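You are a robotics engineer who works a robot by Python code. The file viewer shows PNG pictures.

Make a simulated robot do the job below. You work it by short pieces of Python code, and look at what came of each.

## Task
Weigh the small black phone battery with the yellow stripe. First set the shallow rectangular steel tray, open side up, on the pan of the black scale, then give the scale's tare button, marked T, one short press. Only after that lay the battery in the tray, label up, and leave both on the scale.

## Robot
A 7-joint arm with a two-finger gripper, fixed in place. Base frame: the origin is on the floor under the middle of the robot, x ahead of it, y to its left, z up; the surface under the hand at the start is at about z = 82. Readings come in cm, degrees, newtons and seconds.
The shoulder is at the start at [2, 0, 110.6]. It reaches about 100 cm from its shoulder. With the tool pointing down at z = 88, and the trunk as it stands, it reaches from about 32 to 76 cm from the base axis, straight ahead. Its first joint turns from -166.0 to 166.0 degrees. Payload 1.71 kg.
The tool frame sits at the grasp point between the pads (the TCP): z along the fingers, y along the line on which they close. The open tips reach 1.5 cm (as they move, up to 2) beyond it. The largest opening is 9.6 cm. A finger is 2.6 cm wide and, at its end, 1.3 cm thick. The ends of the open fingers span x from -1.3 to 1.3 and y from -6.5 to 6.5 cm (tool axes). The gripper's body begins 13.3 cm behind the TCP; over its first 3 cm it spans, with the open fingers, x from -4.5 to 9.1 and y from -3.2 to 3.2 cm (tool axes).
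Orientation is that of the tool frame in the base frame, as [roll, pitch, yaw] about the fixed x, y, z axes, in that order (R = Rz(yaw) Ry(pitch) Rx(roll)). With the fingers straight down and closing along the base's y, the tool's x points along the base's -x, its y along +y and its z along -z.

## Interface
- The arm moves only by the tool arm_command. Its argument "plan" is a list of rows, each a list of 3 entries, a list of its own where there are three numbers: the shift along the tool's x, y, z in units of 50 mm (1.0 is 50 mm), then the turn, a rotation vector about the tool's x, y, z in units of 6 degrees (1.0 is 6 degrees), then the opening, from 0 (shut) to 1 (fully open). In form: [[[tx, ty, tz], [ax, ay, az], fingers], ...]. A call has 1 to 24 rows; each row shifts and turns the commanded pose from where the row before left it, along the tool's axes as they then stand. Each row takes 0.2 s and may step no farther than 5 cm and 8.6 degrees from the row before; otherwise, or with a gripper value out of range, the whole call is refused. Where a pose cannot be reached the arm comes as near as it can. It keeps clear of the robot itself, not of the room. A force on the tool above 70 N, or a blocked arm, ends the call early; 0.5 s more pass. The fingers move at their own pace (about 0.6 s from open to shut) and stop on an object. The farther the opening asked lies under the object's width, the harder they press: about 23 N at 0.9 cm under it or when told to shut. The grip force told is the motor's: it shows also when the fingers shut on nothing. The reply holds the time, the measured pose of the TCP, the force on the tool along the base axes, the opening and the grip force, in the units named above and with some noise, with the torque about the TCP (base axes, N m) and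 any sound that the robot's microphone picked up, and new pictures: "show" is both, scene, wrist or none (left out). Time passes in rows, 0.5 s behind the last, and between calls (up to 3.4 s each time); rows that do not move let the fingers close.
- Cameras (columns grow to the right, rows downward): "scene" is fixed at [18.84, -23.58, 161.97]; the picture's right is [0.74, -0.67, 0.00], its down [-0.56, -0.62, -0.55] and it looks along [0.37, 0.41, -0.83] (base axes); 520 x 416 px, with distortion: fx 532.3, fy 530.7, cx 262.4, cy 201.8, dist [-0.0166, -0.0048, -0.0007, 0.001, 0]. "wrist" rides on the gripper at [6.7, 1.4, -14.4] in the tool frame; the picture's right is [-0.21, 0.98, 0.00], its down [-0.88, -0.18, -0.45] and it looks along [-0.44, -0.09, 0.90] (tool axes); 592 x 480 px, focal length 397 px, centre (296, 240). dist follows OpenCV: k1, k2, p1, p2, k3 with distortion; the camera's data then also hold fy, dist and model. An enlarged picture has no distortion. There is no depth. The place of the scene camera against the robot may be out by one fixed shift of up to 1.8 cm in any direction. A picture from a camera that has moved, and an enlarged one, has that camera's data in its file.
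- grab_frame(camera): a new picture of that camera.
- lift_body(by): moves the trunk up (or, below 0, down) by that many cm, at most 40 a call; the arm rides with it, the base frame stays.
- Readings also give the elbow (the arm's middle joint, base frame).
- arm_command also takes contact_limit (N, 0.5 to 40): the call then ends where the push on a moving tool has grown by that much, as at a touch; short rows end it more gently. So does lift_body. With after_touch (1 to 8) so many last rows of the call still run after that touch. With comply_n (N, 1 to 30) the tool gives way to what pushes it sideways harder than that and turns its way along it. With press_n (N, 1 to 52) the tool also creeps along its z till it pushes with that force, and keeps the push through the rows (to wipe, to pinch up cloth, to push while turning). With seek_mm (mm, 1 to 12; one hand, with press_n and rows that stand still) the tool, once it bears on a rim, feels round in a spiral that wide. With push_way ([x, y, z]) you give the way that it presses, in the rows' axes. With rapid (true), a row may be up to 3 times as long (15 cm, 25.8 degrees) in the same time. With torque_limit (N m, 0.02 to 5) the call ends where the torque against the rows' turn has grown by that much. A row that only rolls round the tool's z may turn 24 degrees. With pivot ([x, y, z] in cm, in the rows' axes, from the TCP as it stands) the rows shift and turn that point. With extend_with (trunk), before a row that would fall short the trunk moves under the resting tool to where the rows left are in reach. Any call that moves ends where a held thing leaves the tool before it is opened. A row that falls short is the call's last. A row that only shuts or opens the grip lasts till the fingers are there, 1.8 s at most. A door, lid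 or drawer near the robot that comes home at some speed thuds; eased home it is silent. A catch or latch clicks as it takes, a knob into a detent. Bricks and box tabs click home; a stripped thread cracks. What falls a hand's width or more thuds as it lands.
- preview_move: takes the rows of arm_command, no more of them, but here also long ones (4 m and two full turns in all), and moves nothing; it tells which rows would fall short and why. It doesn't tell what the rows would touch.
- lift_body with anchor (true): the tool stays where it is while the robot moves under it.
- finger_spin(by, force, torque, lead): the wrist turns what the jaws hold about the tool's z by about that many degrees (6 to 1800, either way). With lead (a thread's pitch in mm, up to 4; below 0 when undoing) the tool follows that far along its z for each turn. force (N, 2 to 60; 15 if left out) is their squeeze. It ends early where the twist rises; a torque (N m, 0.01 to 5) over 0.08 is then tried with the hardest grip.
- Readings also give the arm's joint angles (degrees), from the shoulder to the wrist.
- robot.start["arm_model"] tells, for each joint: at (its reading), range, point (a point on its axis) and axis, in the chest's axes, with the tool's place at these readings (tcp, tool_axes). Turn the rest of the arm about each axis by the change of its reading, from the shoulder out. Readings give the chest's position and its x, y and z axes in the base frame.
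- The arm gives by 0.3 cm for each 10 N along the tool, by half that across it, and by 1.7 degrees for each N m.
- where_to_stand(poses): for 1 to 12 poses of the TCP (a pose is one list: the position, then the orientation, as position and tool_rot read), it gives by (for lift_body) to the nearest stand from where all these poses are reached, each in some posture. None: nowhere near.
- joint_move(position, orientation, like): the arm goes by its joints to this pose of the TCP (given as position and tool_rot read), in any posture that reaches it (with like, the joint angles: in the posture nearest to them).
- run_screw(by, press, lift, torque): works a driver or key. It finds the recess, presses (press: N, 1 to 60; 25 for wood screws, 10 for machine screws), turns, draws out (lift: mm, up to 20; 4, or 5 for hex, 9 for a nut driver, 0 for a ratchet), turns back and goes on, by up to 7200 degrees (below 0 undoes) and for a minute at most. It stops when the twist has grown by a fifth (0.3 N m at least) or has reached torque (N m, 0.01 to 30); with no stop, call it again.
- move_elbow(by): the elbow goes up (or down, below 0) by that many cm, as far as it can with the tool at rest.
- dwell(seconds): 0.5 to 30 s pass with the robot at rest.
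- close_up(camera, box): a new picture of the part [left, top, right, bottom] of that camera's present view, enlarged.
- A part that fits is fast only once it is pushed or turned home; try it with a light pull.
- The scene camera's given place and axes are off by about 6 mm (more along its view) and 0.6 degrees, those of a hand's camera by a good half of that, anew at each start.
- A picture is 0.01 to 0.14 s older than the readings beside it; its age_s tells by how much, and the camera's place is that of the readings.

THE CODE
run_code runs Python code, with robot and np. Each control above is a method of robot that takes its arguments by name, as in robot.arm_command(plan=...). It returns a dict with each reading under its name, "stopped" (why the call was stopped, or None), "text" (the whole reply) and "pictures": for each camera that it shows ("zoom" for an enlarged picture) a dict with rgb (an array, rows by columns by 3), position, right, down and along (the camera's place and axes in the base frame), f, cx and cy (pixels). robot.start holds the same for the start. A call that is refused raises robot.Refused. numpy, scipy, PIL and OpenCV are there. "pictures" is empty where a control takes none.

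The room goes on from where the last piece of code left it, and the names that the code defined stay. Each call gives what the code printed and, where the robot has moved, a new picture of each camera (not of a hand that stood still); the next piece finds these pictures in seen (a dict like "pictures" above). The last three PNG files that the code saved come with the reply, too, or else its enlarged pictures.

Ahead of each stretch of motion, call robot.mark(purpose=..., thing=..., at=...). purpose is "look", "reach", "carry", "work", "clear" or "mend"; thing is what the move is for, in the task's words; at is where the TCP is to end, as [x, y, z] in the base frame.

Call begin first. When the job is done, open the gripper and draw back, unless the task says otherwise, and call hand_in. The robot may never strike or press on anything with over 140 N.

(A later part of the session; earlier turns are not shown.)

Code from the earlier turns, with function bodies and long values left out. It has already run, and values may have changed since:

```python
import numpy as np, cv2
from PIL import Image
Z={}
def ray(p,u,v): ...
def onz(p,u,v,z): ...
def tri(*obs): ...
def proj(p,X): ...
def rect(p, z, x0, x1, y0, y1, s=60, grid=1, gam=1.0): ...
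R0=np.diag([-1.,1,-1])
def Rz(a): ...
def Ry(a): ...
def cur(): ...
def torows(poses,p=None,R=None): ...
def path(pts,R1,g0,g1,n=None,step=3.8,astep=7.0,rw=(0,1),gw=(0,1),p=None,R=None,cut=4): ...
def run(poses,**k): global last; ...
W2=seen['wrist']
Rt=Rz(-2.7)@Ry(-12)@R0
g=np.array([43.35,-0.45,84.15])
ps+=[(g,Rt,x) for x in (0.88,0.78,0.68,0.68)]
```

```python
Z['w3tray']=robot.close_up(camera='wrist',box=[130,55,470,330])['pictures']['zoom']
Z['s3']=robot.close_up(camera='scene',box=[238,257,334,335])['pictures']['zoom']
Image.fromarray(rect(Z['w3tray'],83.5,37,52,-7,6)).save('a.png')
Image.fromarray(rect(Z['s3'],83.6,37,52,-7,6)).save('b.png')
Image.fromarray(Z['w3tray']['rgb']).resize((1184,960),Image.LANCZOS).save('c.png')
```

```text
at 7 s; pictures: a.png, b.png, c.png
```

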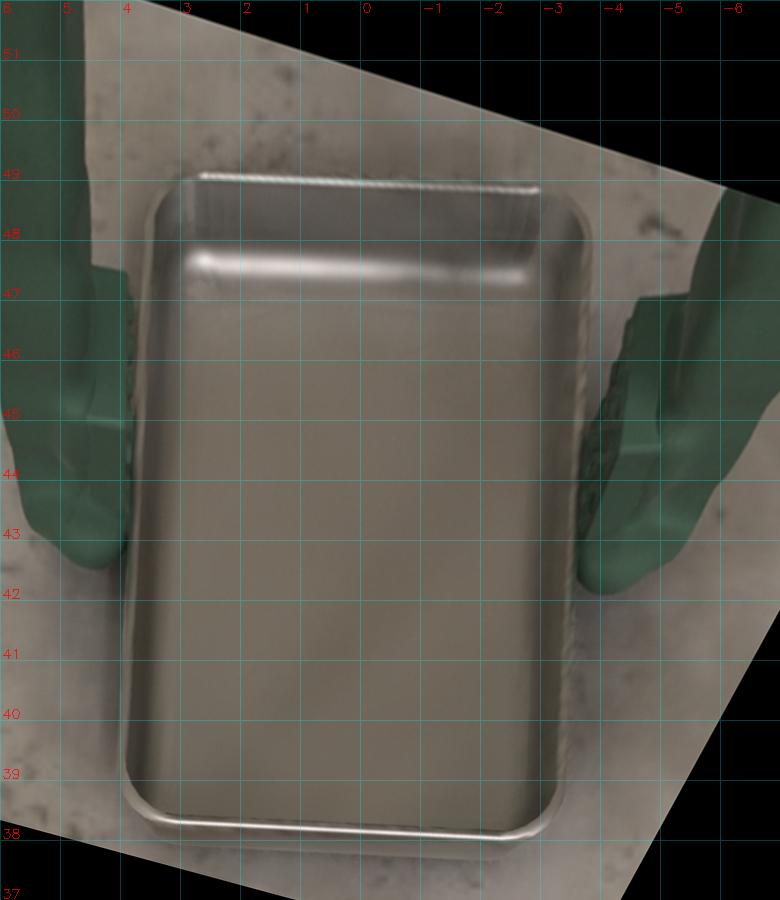

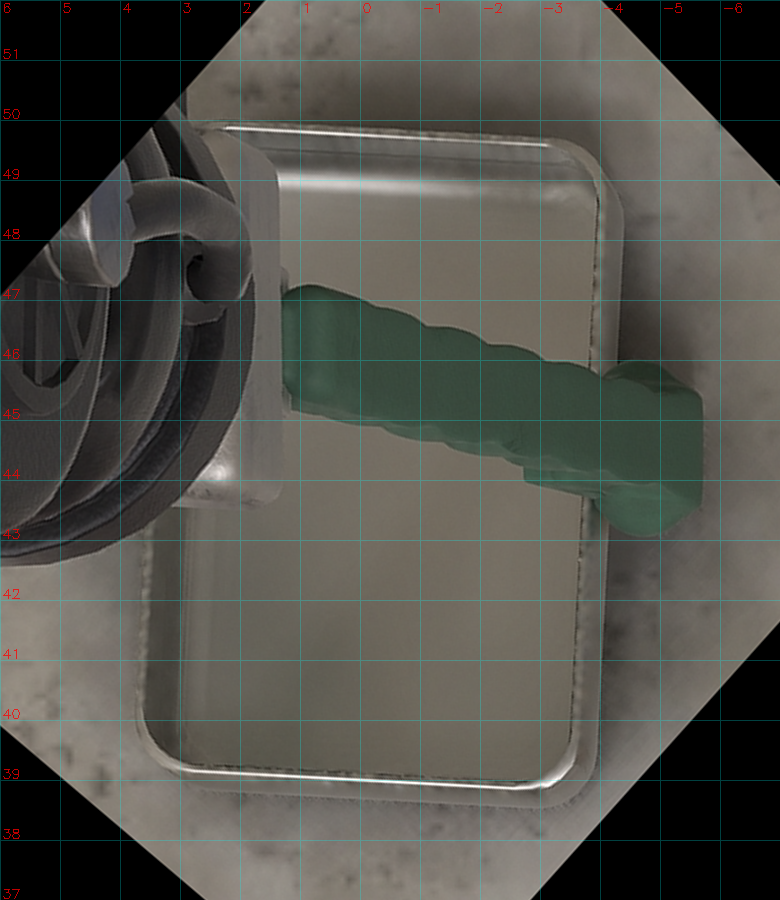

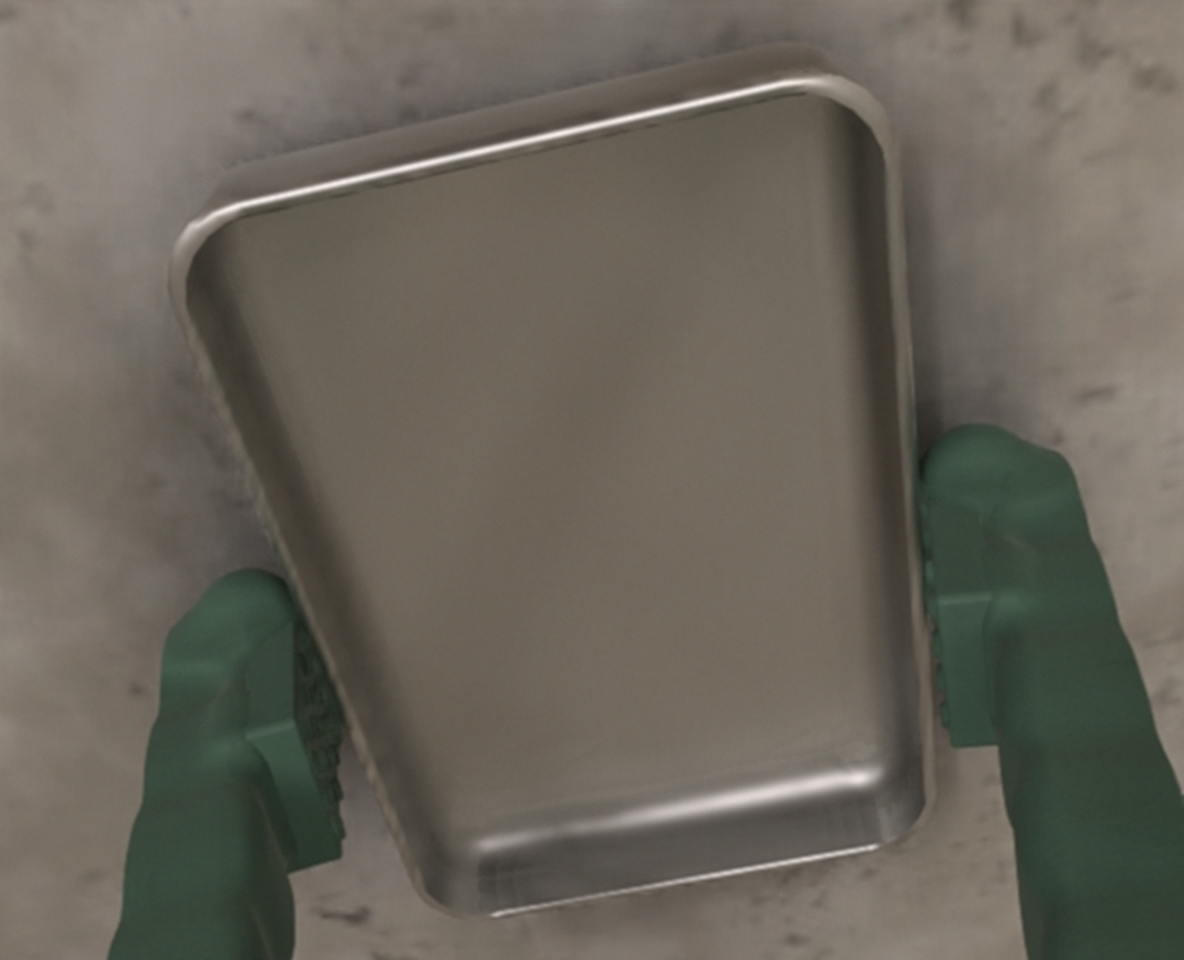

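```python
Rp=Rz(-0.4)@Ry(-12)@R0
robot.mark(purpose='carry',thing='shallow rectangular steel tray',at=[75.8,6.0,86.3])
run(path([[43.4,-0.3,89.5],[75.8,6.0,89.5],[75.8,6.0,87.6]],Rp,.68,.68,step=3.0,rw=(.15,.9)));
```

```text
t: 10.4
position: [75.95, 5.64, 87.44]
tool_rot: [-179.9, 12.0, 179.2]
wrist_force: [-0.3, 0.1, -1.2]
wrist_torque: [-0.01, 0.01, 0.03]
finger_gap: 7.48
finger_force: 20.5
joint angles: [-7.0, 58.5, -4.2, 63.8, 3.1, 45.0, 4.1]
elbow: [38.06, 4.06, 128.29]
joints allow a turn about the tool's z of: [190.0, -200.0]
trunk travel left (down, up): [-18.5, 20.0]
chest position: [1.88, 0.03, 110.62]
chest axes: [[0.9999, 0.0001, -0.0168], [-0.0001, 1.0, 0.0], [0.0168, 0.0, 0.9999]]
at 10 s; pictures: scene, wrist
```

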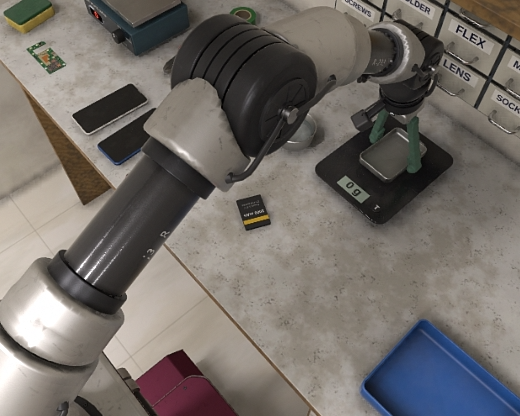

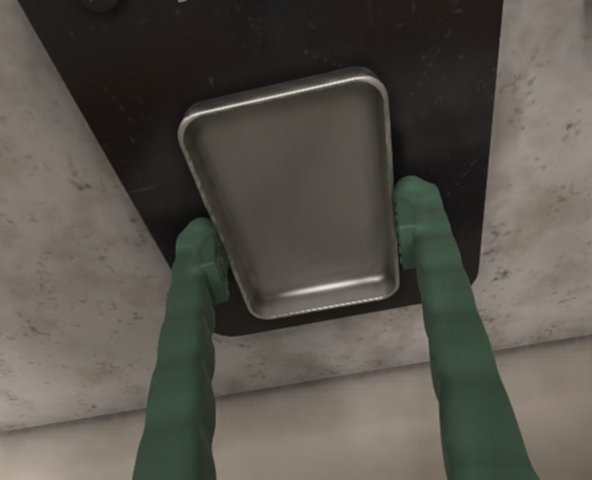

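```python
p,R=cur()
ps=[(np.array([75.9,5.64+min(1,(i+1)/3)*0.25,p[2]-0.25*(i+1)]),R,.68) for i in range(8)]
run(ps,contact_limit=2.5)
Z['s4']=robot.close_up(camera='scene',box=[305,100,465,230])['pictures']['zoom']
```

```text
t: 12.3
position: [75.7, 5.92, 86.12]
tool_rot: [-180.0, 12.0, 179.2]
wrist_force: [0.6, 0.4, 0.8]
wrist_torque: [0.05, -0.01, 0.0]
finger_gap: 7.48
finger_force: 20.2
joint angles: [-7.3, 59.3, -4.2, 64.4, 3.1, 43.6, 4.4]
elbow: [38.54, 4.38, 127.8]
joints allow a turn about the tool's z of: [190.0, -200.0]
trunk travel left (down, up): [-18.5, 20.0]
chest position: [1.87, 0.02, 110.62]
chest axes: [[0.9999, 0.0001, -0.0167], [-0.0001, 1.0, 0.0], [0.0167, 0.0, 0.9999]]
stopped in row 7: the force on the tool changed by as much as was asked; the commanded pose now lies on the row's line, as far along as the tool got
at 12 s; pictures: scene, wrist, 045_zoom.png
```

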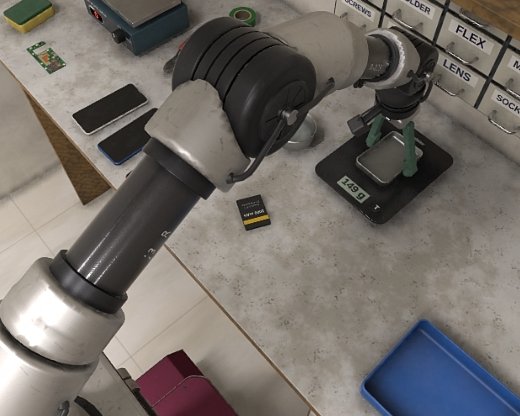

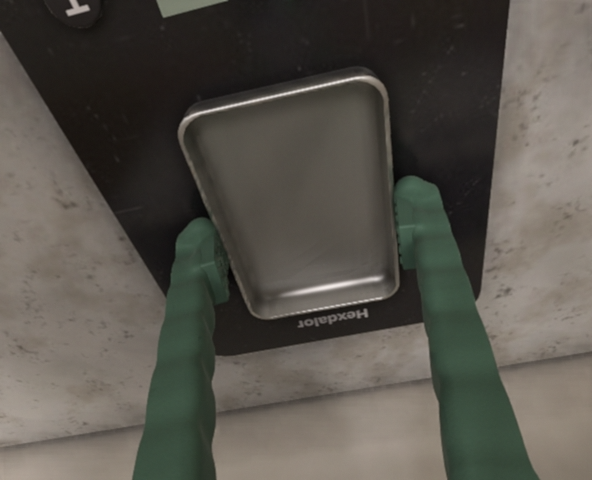

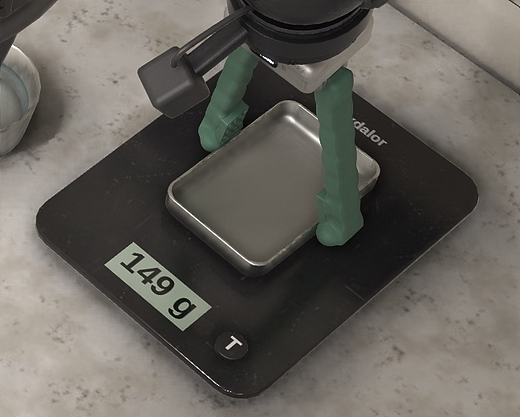

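```python
W4=seen['wrist']
print('T',tri((Z['wscale'],106,170),(Z['w2scale'],196,231),(W4,78,11)))
print('disp',tri((Z['w2scale'],312,217),(W4,163,18)))
p,R=cur()
robot.mark(purpose='clear',thing='shallow rectangular steel tray',at=[74.9,5.9,89.8])
Rb=R0.copy()
ps=[(p,R,.85),(p,R,.95),(p,R,.95)]
up=p-R[:,2]*3.7
ps+=path([up],R,.95,.95,n=3)
run(ps)
robot.mark(purpose='reach',thing="scale's tare button, marked T",at=[66.25,0.55,86.0])
run(path([[66.25,0.55,90.0],[66.25,0.55,87.8]],Rb,.95,0,n=8,gw=(0,.7)))
Z['s5']=robot.close_up(camera='scene',box=[305,100,465,230])['pictures']['zoom']
Z['w5']=robot.close_up(camera='wrist',box=[200,110,420,290])['pictures']['zoom']
```

```text
T (array([66.78,  0.9 , 84.06]), [np.float64(0.06297097060536927), np.float64(0.0423516310876024), np.float64(0.048797286398471085)])
disp (array([67.61,  3.36, 83.77]), [np.float64(0.04636038879581033), np.float64(0.04636038879581398)])
t: 14.4
position: [74.82, 5.98, 89.62]
tool_rot: [-179.9, 11.7, 179.1]
wrist_force: [0.1, -0.9, -0.7]
wrist_torque: [-0.04, -0.02, -0.01]
finger_gap: 9.08
finger_force: 0.1
joint angles: [-7.4, 55.1, -4.2, 66.6, 3.0, 45.6, 4.4]
elbow: [37.12, 4.22, 130.51]
joints allow a turn about the tool's z of: [190.0, -200.0]
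trunk travel left (down, up): [-18.5, 20.0]
chest position: [1.88, 0.02, 110.62]
chest axes: [[0.9999, 0.0, -0.0168], [0.0, 1.0, 0.0], [0.0168, 0.0, 0.9999]]
t: 16.4
position: [66.55, 0.38, 87.82]
tool_rot: [-179.8, 0.6, -180.0]
wrist_force: [-0.2, -0.2, -0.1]
wrist_torque: [0.0, 0.04, 0.0]
finger_gap: 0.0
finger_force: 21.9
joint angles: [-2.1, 51.2, -2.9, 78.0, 2.9, 49.3, -1.6]
elbow: [35.77, 1.23, 132.61]
joints allow a turn about the tool's z of: [200.0, -200.0]
trunk travel left (down, up): [-18.5, 20.0]
chest position: [1.85, 0.03, 110.62]
chest axes: [[0.9999, 0.0, -0.0165], [0.0, 1.0, 0.0], [0.0165, 0.0, 0.9999]]
at 16 s; pictures: scene, wrist, 049_zoom.png, 050_zoom.png
```

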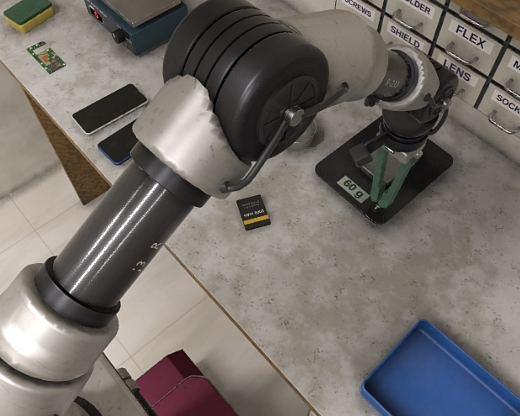

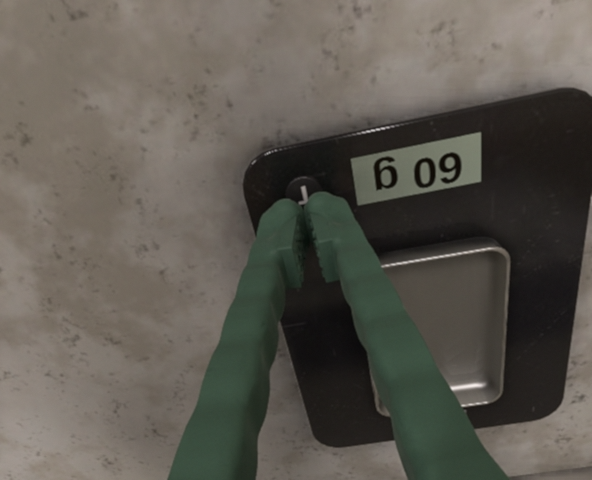

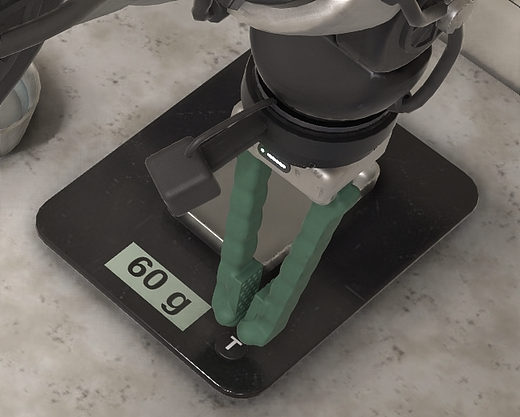

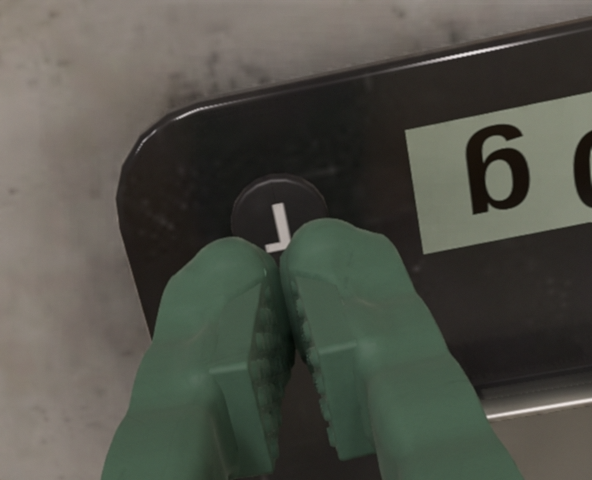

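```python
p,R=cur();W5=seen['wrist']
print('button',onz(Z['w5'],281,225,84.05))
print('split',onz(Z['w5'],278,258,86.3))
print('scene button',onz(Z['s5'],232,347,84.05),'tips',onz(Z['s5'],222,327,85.9),onz(Z['s5'],252,347,85.9))
print(tri((Z['w5'],423,254),(Z['w2scale'],312,217),(W4,163,18)))
```

```text
button [66.26  0.94 84.05]
split [65.97  0.91 86.3 ]
scene button [67.14  0.57 84.05] tips [66.56  1.21 85.9 ] [66.79 -0.71 85.9 ]
(array([67.55,  3.37, 83.77]), [np.float64(0.08404622753435226), np.float64(0.03258423281577235), np.float64(0.08981330900105232)])
at 16 s; pictures: none, as the robot has not moved
```

```python
p,R=cur()
robot.mark(purpose='work',thing="scale's tare button, marked T",at=[66.35,0.4,85.8])
zs=[87.4,87.0,86.6,86.35,86.1,85.85,85.6,85.35,85.1]
ps=[(np.array([p[0]-0.2*min(1,(i+1)/3),0.4,z]),R,0) for i,z in enumerate(zs)]
q=ps[-1][0]
ps+=[(q+[0,0,1.5],R,0),(q+[0,0,3.5],R,0)]
run(ps,contact_limit=5,after_touch=2)
Z['s6']=robot.close_up(camera='scene',box=[305,100,465,230])['pictures']['zoom']
```

```text
t: 19.6
position: [66.33, 0.53, 89.1]
tool_rot: [-179.8, 0.5, -180.0]
wrist_force: [1.1, 0.5, 0.6]
wrist_torque: [0.02, 0.06, 0.0]
finger_gap: 0.0
finger_force: 22.1
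joint angles: [-2.2, 49.9, -2.9, 78.2, 2.7, 50.5, -1.5]
elbow: [35.49, 1.18, 133.44]
joints allow a turn about the tool's z of: [200.0, -200.0]
a touch in row 9; it went on from row 10
trunk travel left (down, up): [-18.5, 20.0]
chest position: [1.89, 0.02, 110.62]
chest axes: [[0.9999, 0.0, -0.017], [0.0, 1.0, 0.0], [0.017, 0.0, 0.9999]]
heard: click
at 20 s; pictures: scene, wrist, 053_zoom.png
```

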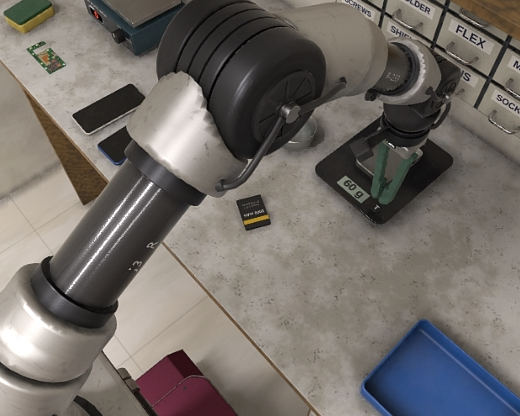

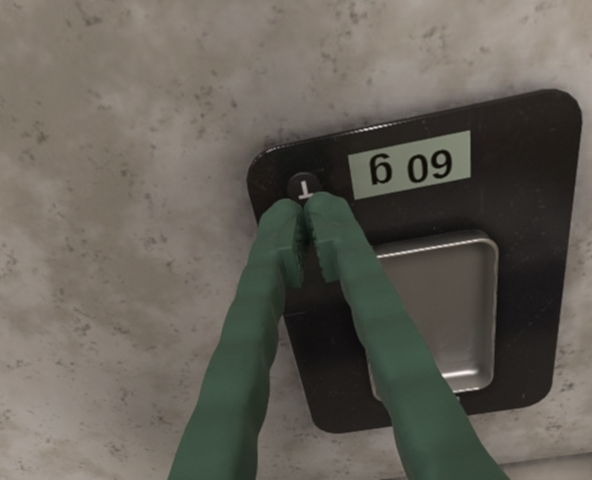

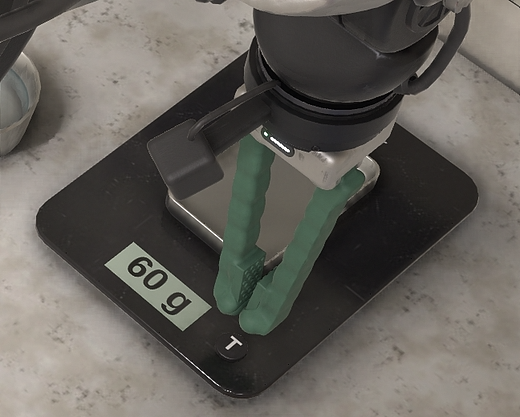

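```python
last=robot.dwell(seconds=1.5);print(last['text'])
Z['s7']=robot.close_up(camera='scene',box=[305,100,465,230])['pictures']['zoom']
```

```text
t: 21.1
position: [66.29, 0.44, 89.03]
tool_rot: [-179.8, 0.5, -180.0]
wrist_force: [0.5, 0.0, 1.4]
mean force: [-0.03, 0.09, 0.03]
wrist_torque: [-0.01, 0.03, -0.01]
finger_gap: 0.0
finger_force: 21.8
joint angles: [-2.2, 49.9, -2.9, 78.2, 2.8, 50.5, -1.5]
elbow: [35.49, 1.18, 133.44]
trunk travel left (down, up): [-18.5, 20.0]
chest position: [1.87, 0.03, 110.62]
chest axes: [[0.9999, 0.0, -0.0167], [0.0, 1.0, 0.0], [0.0167, 0.0, 0.9999]]
at 21 s; pictures: scene, wrist, 056_zoom.png
```

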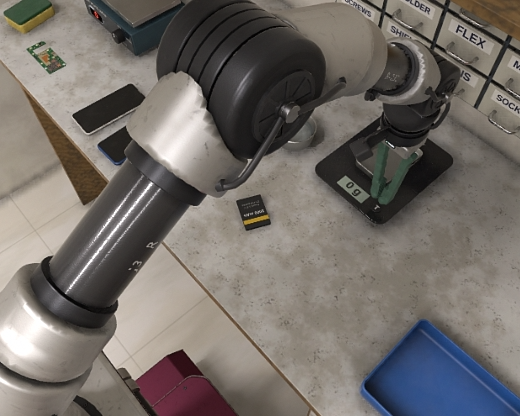

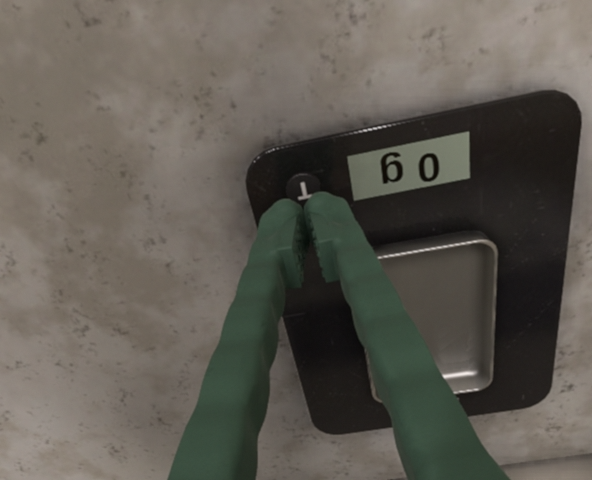

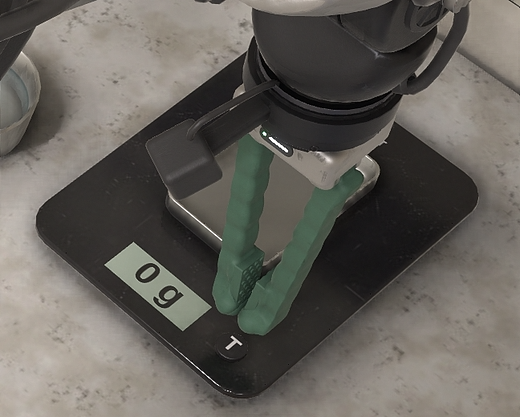

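```python
Rg=Rz(65)@R0
robot.mark(purpose='reach',thing='small black phone battery with the yellow stripe',at=[50.3,14.9,83.9])
run(path([[50.3,14.9,89.3],[50.3,14.9,86.3]],Rg,0,.68,n=13,gw=(.1,.8),rw=(0,.95)))
Z['w8']=robot.close_up(camera='wrist',box=[160,80,460,320])['pictures']['zoom']
Z['s8']=robot.close_up(camera='scene',box=[205,165,305,245])['pictures']['zoom']
Image.fromarray(rect(Z['w8'],82.42,45,56,10,21,s=70)).save('a.png')
Image.fromarray(Z['s8']['rgb']).save('b.png')
```

```text
t: 24.1
position: [50.1, 14.86, 86.57]
tool_rot: [179.6, 0.2, -114.8]
wrist_force: [0.5, -0.1, -0.5]
wrist_torque: [0.03, 0.0, 0.04]
finger_gap: 6.54
finger_force: 0.1
joint angles: [-8.3, 38.5, 12.1, 110.9, -14.1, 31.1, -35.3]
elbow: [29.73, 4.82, 139.6]
joints allow a turn about the tool's z of: [270.0, -180.0]
trunk travel left (down, up): [-18.5, 20.0]
chest position: [1.87, 0.02, 110.62]
chest axes: [[0.9999, 0.0, -0.0167], [0.0, 1.0, 0.0], [0.0167, 0.0, 0.9999]]
at 24 s; pictures: scene, wrist, a.png, b.png
```

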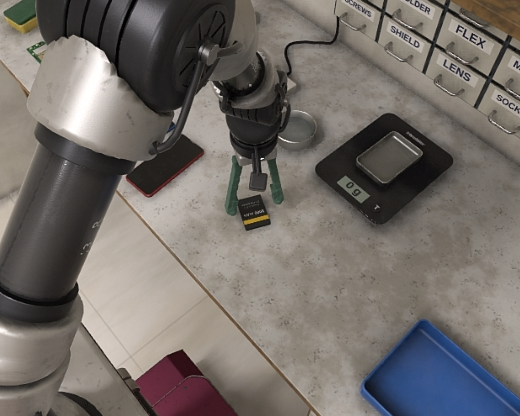

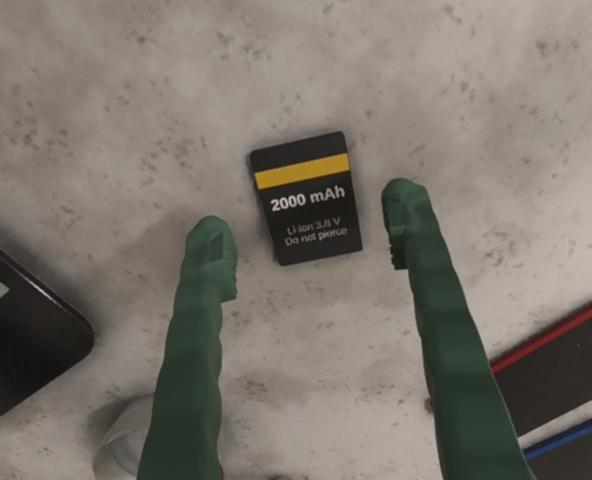

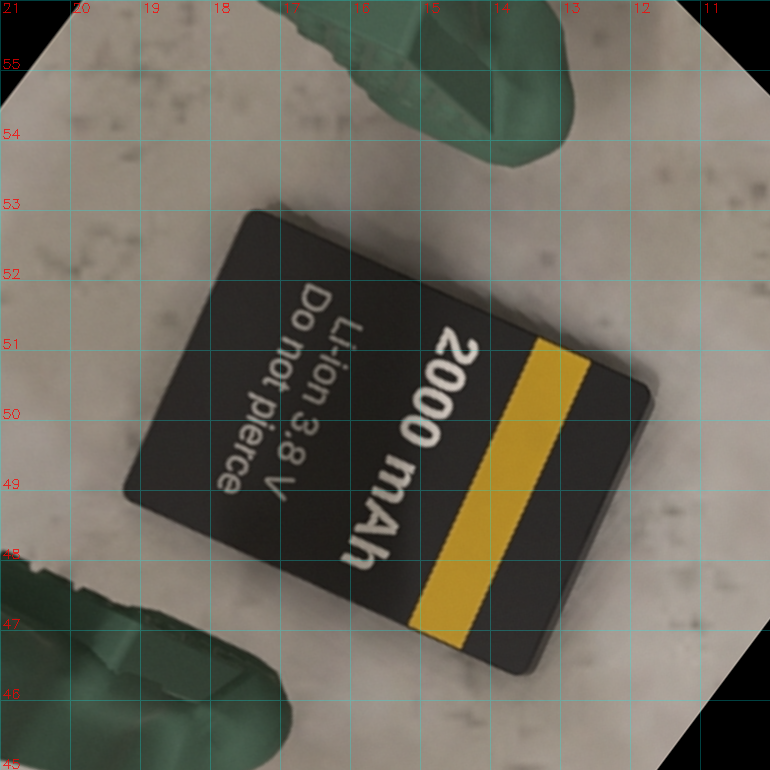

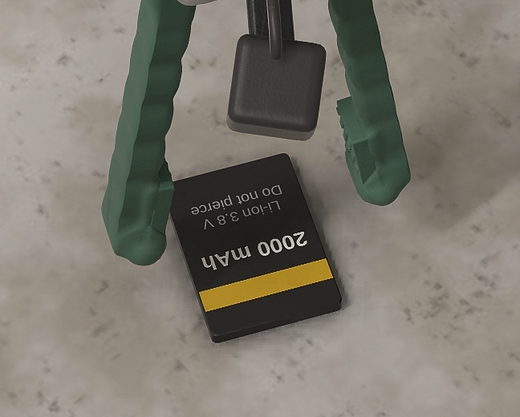

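```python
p,R=cur()
robot.mark(purpose='reach',thing='small black phone battery with the yellow stripe',at=[50.0,15.0,83.8])
zs=[86.1,85.6,85.1,84.7,84.4,84.2,84.0,83.8,83.6,83.4,83.2,83.0]
ps=[(np.array([*(p[:2]+(np.array([50.0,15.0])-p[:2])*min(1,(i+1)/3)),z]),Rg,.62) for i,z in enumerate(zs)]
run(ps,contact_limit=2.5)
p,R=cur()
if last['stopped'] and p[2]<84.05:
    q=p+[0,0,0.1]
    run([(q,R,.54),(q,R,.46),(q,R,.38),(q,R,.38),(q,R,.38)])
Z['w9']=robot.close_up(camera='wrist',box=[160,80,460,320])['pictures']['zoom']
Z['s9']=robot.close_up(camera='scene',box=[205,165,305,245])['pictures']['zoom']
```

```text
t: 26.4
position: [50.14, 14.98, 83.86]
tool_rot: [-179.9, 0.2, -114.9]
wrist_force: [-0.5, -1.3, 0.3]
wrist_torque: [0.01, -0.02, 0.0]
finger_gap: 5.98
finger_force: 0.1
joint angles: [-9.9, 41.7, 10.5, 110.8, -15.3, 27.8, -33.8]
elbow: [31.14, 5.59, 137.87]
joints allow a turn about the tool's z of: [270.0, -180.0]
trunk travel left (down, up): [-18.5, 20.0]
chest position: [1.87, 0.03, 110.62]
chest axes: [[0.9999, 0.0, -0.0167], [0.0, 1.0, -0.0001], [0.0167, 0.0001, 0.9999]]
stopped in row 9: the force on the tool changed by as much as was asked; the commanded pose now lies on the row's line, as far along as the tool got
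t: 27.8
position: [50.32, 15.06, 84.5]
tool_rot: [-179.9, 0.1, -114.9]
wrist_force: [0.8, -1.5, 10.5]
mean force: [0.68, -0.81, 9.48]
wrist_torque: [0.11, 0.22, 0.01]
finger_gap: 3.92
finger_force: 5.3
joint angles: [-9.8, 41.1, 10.7, 110.6, -15.1, 28.7, -34.0]
elbow: [31.08, 5.69, 138.66]
joints allow a turn about the tool's z of: [270.0, -180.0]
trunk travel left (down, up): [-18.5, 20.0]
chest position: [1.81, 0.01, 110.62]
chest axes: [[0.9999, 0.0, -0.0162], [0.0, 1.0, 0.0002], [0.0162, -0.0002, 0.9999]]
at 28 s; pictures: scene, wrist, 064_zoom.png, 065_zoom.png
```

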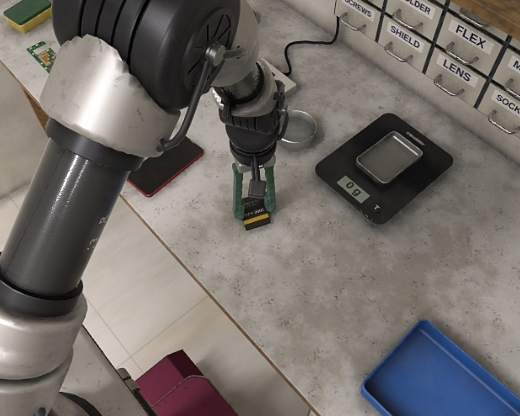

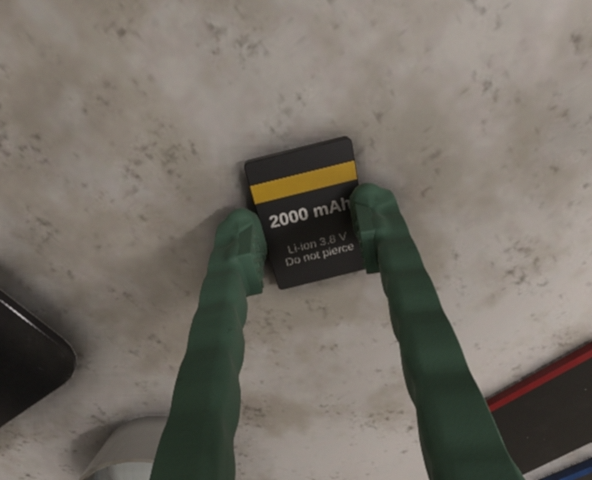

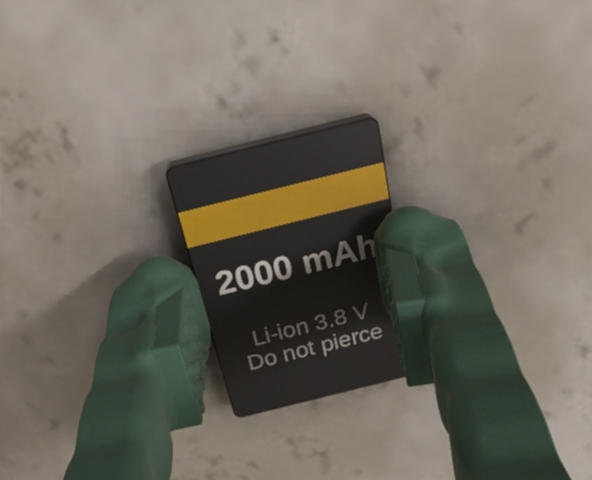

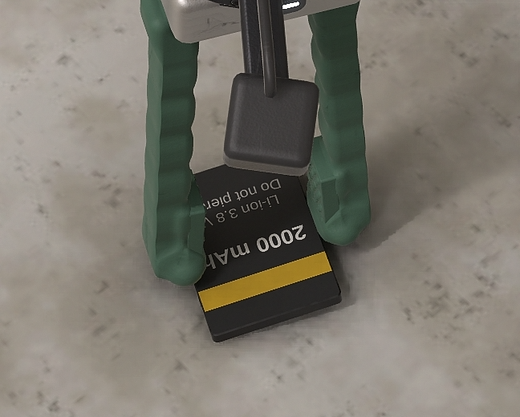

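```python
robot.mark(purpose='mend',thing='small black phone battery with the yellow stripe',at=[50.0,15.05,83.8])
def rel(steps,**k):
    # steps: (base-frame shift in cm, opening)
    global last
    p,R=cur()
    last=robot.arm_command(plan=[[(R.T@np.array(d,float)/5).tolist(),[0,0,0],float(g)] for d,g in steps],**k)
    print({a:last.get(a) for a in ('position','tool_rot','wrist_force','mean force','wrist_torque','finger_gap','finger_force','stopped','heard')});return last
O=[0,0,0]
rel([(O,.5),([-.1,.05,0],.6),(O,.6),(O,.6)])
Z['w10']=robot.close_up(camera='wrist',box=[160,80,460,320])['pictures']['zoom']
Z['s10']=robot.close_up(camera='scene',box=[215,175,295,239])['pictures']['zoom']
Image.fromarray(Z['s10']['rgb']).resize((1040,834),Image.LANCZOS).save('a.png')
Image.fromarray(Z['w10']['rgb']).resize((1184,960),Image.LANCZOS).save('b.png')
```

```text
{'position': [50.08, 14.95, 84.35], 'tool_rot': [179.8, 0.0, -114.8], 'wrist_force': [0.8, -0.1, 6.4], 'mean force': [0.56, -0.3, 6.12], 'wrist_torque': [0.11, 0.17, -0.02], 'finger_gap': 5.75, 'finger_force': 0.1, 'stopped': None, 'heard': None}
at 29 s; pictures: scene, wrist, a.png, b.png
```

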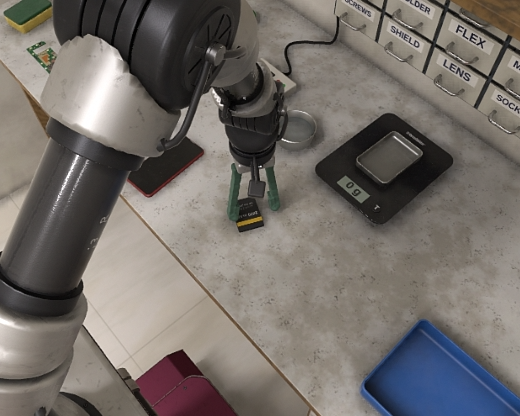

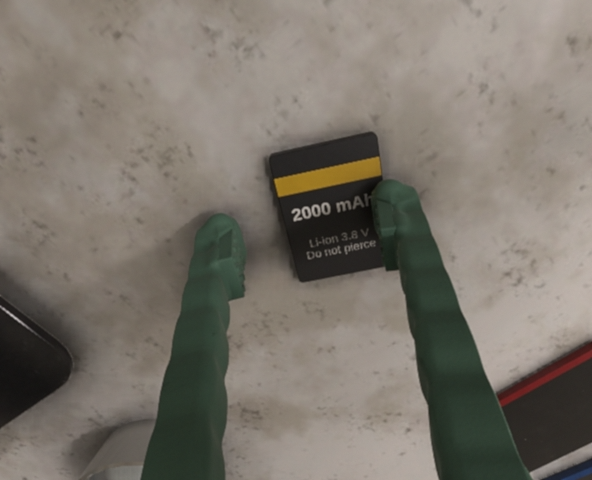

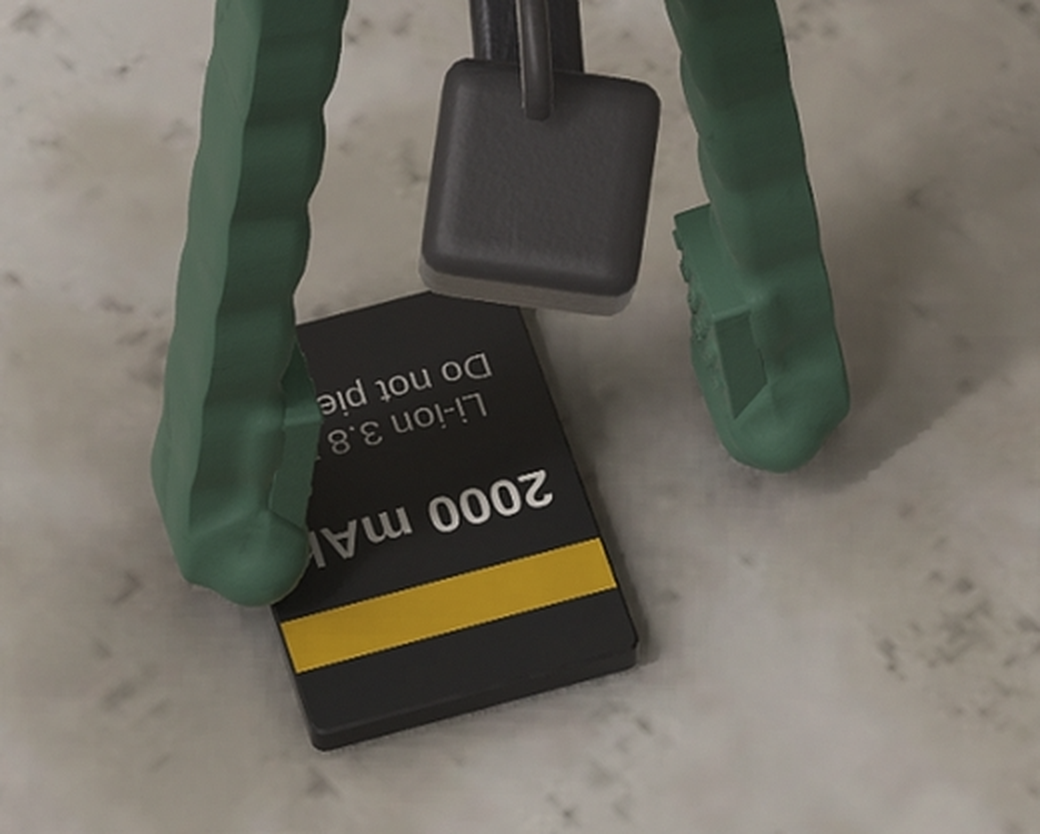

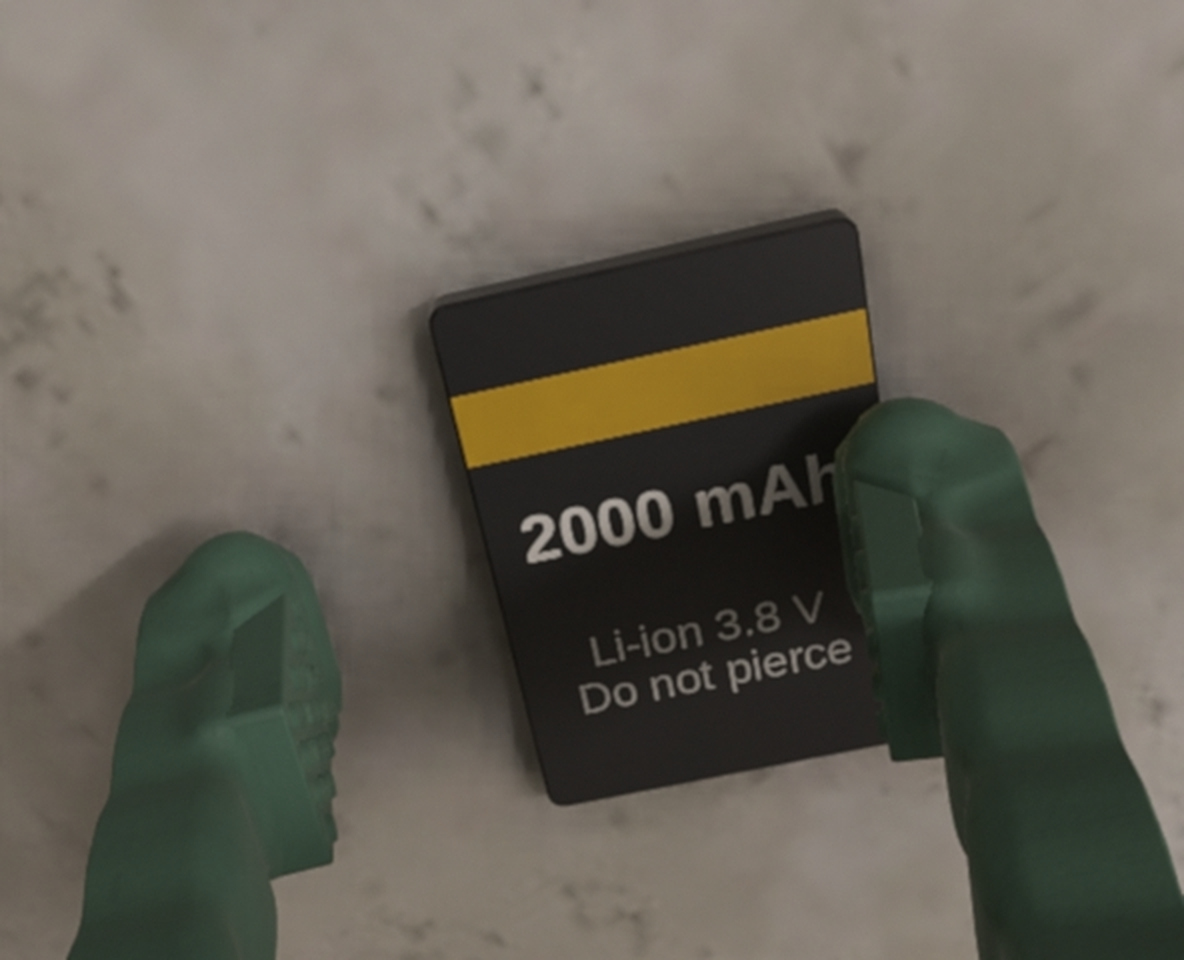

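```python
p,R=cur()
st=np.array([onz(Z['w10'],u/2,v/2,82.42) for u,v in [(450,398),(865,309),(469,468),(875,382)]])
d=(st[1]-st[0]+st[3]-st[2]);print('dir',np.degrees(np.arctan2(d[1],d[0])),np.linalg.norm(d)/2)
c=st.mean(0)+[.72,1.6,0];print(c,R.T@(c-p))
off=R.T@(c-p)-[-.3,.46,0];off[2]=0;sh=R@off;sh[2]=0;print(sh)
robot.mark(purpose='mend',thing='small black phone battery with the yellow stripe',at=[*(p+sh)[:2],83.8])
rel([([0,0,.8],.6),(sh*.2,.6),(sh*.8,.66),([0,0,-.3],.66),([0,0,-.4],.66),([0,0,-.25],.58),([0,0,-.15],.58),(O,.58),(O,.58),(O,.58)])
Z['w11']=robot.close_up(camera='wrist',box=[160,80,460,320])['pictures']['zoom']
Z['s11']=robot.close_up(camera='scene',box=[210,175,290,239])['pictures']['zoom']
Image.fromarray(Z['s11']['rgb']).resize((1040,834),Image.LANCZOS).save('a.png')
Image.fromarray(Z['w11']['rgb']).resize((1184,960),Image.LANCZOS).save('b.png')
```

```text
dir 155.7179190007683 4.487929603569206
[48.67 15.95 82.42] [-0.31  1.7   1.94]
[-1.12  0.53  0.  ]
{'position': [48.97, 15.5, 83.9], 'tool_rot': [-180.0, -0.3, -115.0], 'wrist_force': [-1.0, -1.5, 5.1], 'mean force': [-1.54, -1.25, 4.73], 'wrist_torque': [-0.02, 0.04, -0.01], 'finger_gap': 5.55, 'finger_force': 0.7, 'stopped': None, 'heard': None}
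at 31 s; pictures: scene, wrist, a.png, b.png
```

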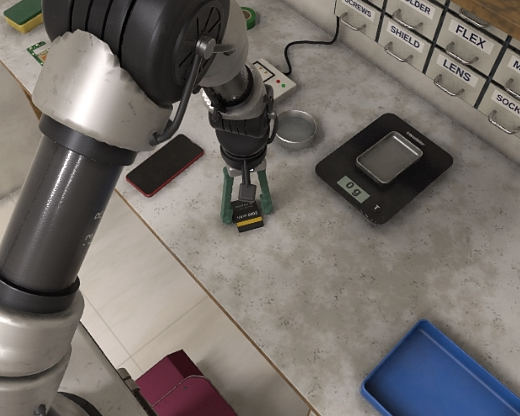

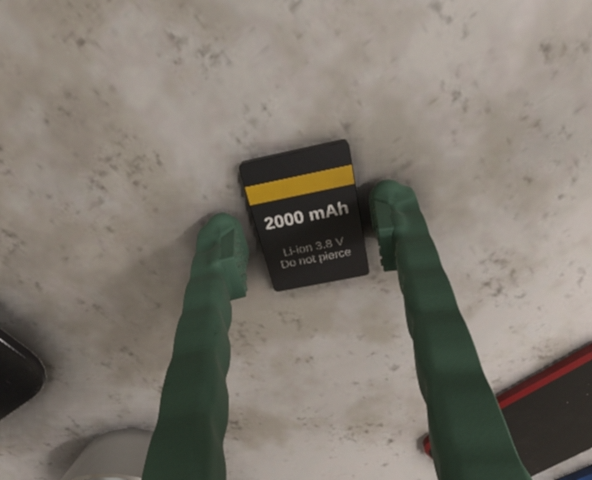

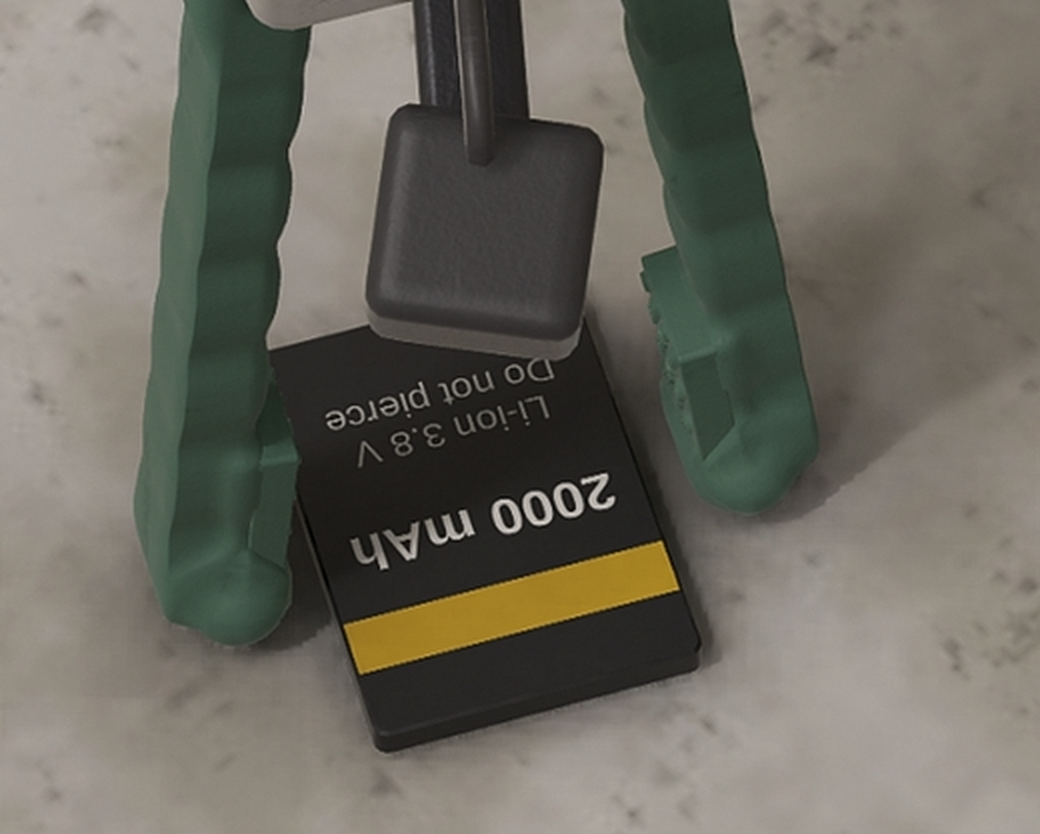

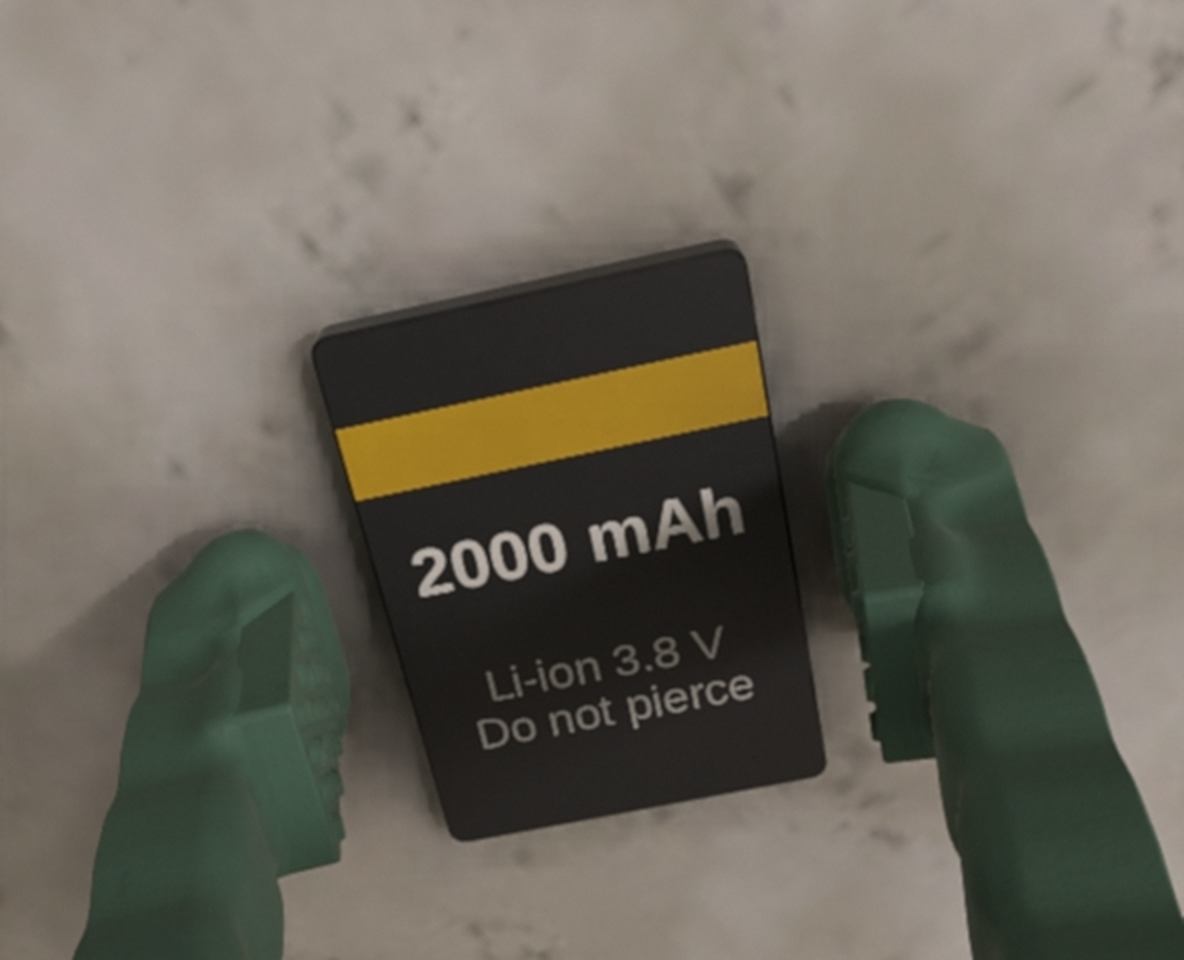

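```python
robot.mark(purpose='reach',thing='small black phone battery with the yellow stripe',at=[49.0,15.5,83.9])
G=9.61
gh=4.1/G
rel([(O,5.1/G),(O,4.75/G),(O,4.42/G),(O,gh),(O,gh),(O,gh)])
Z['w12']=robot.close_up(camera='wrist',box=[160,80,460,320])['pictures']['zoom']
Z['s12']=robot.close_up(camera='scene',box=[210,175,290,239])['pictures']['zoom']
Image.fromarray(Z['s12']['rgb']).resize((1040,834),Image.LANCZOS).save('a.png')
Image.fromarray(Z['w12']['rgb']).resize((1184,960),Image.LANCZOS).save('b.png')
```

```text
{'position': [48.89, 15.67, 84.17], 'tool_rot': [179.8, 0.0, -115.0], 'wrist_force': [-1.6, 0.5, 10.9], 'mean force': [-0.81, -0.75, 7.18], 'wrist_torque': [0.14, 0.28, 0.02], 'finger_gap': 4.34, 'finger_force': 5.5, 'stopped': None, 'heard': None}
at 34 s; pictures: scene, wrist, a.png, b.png
```

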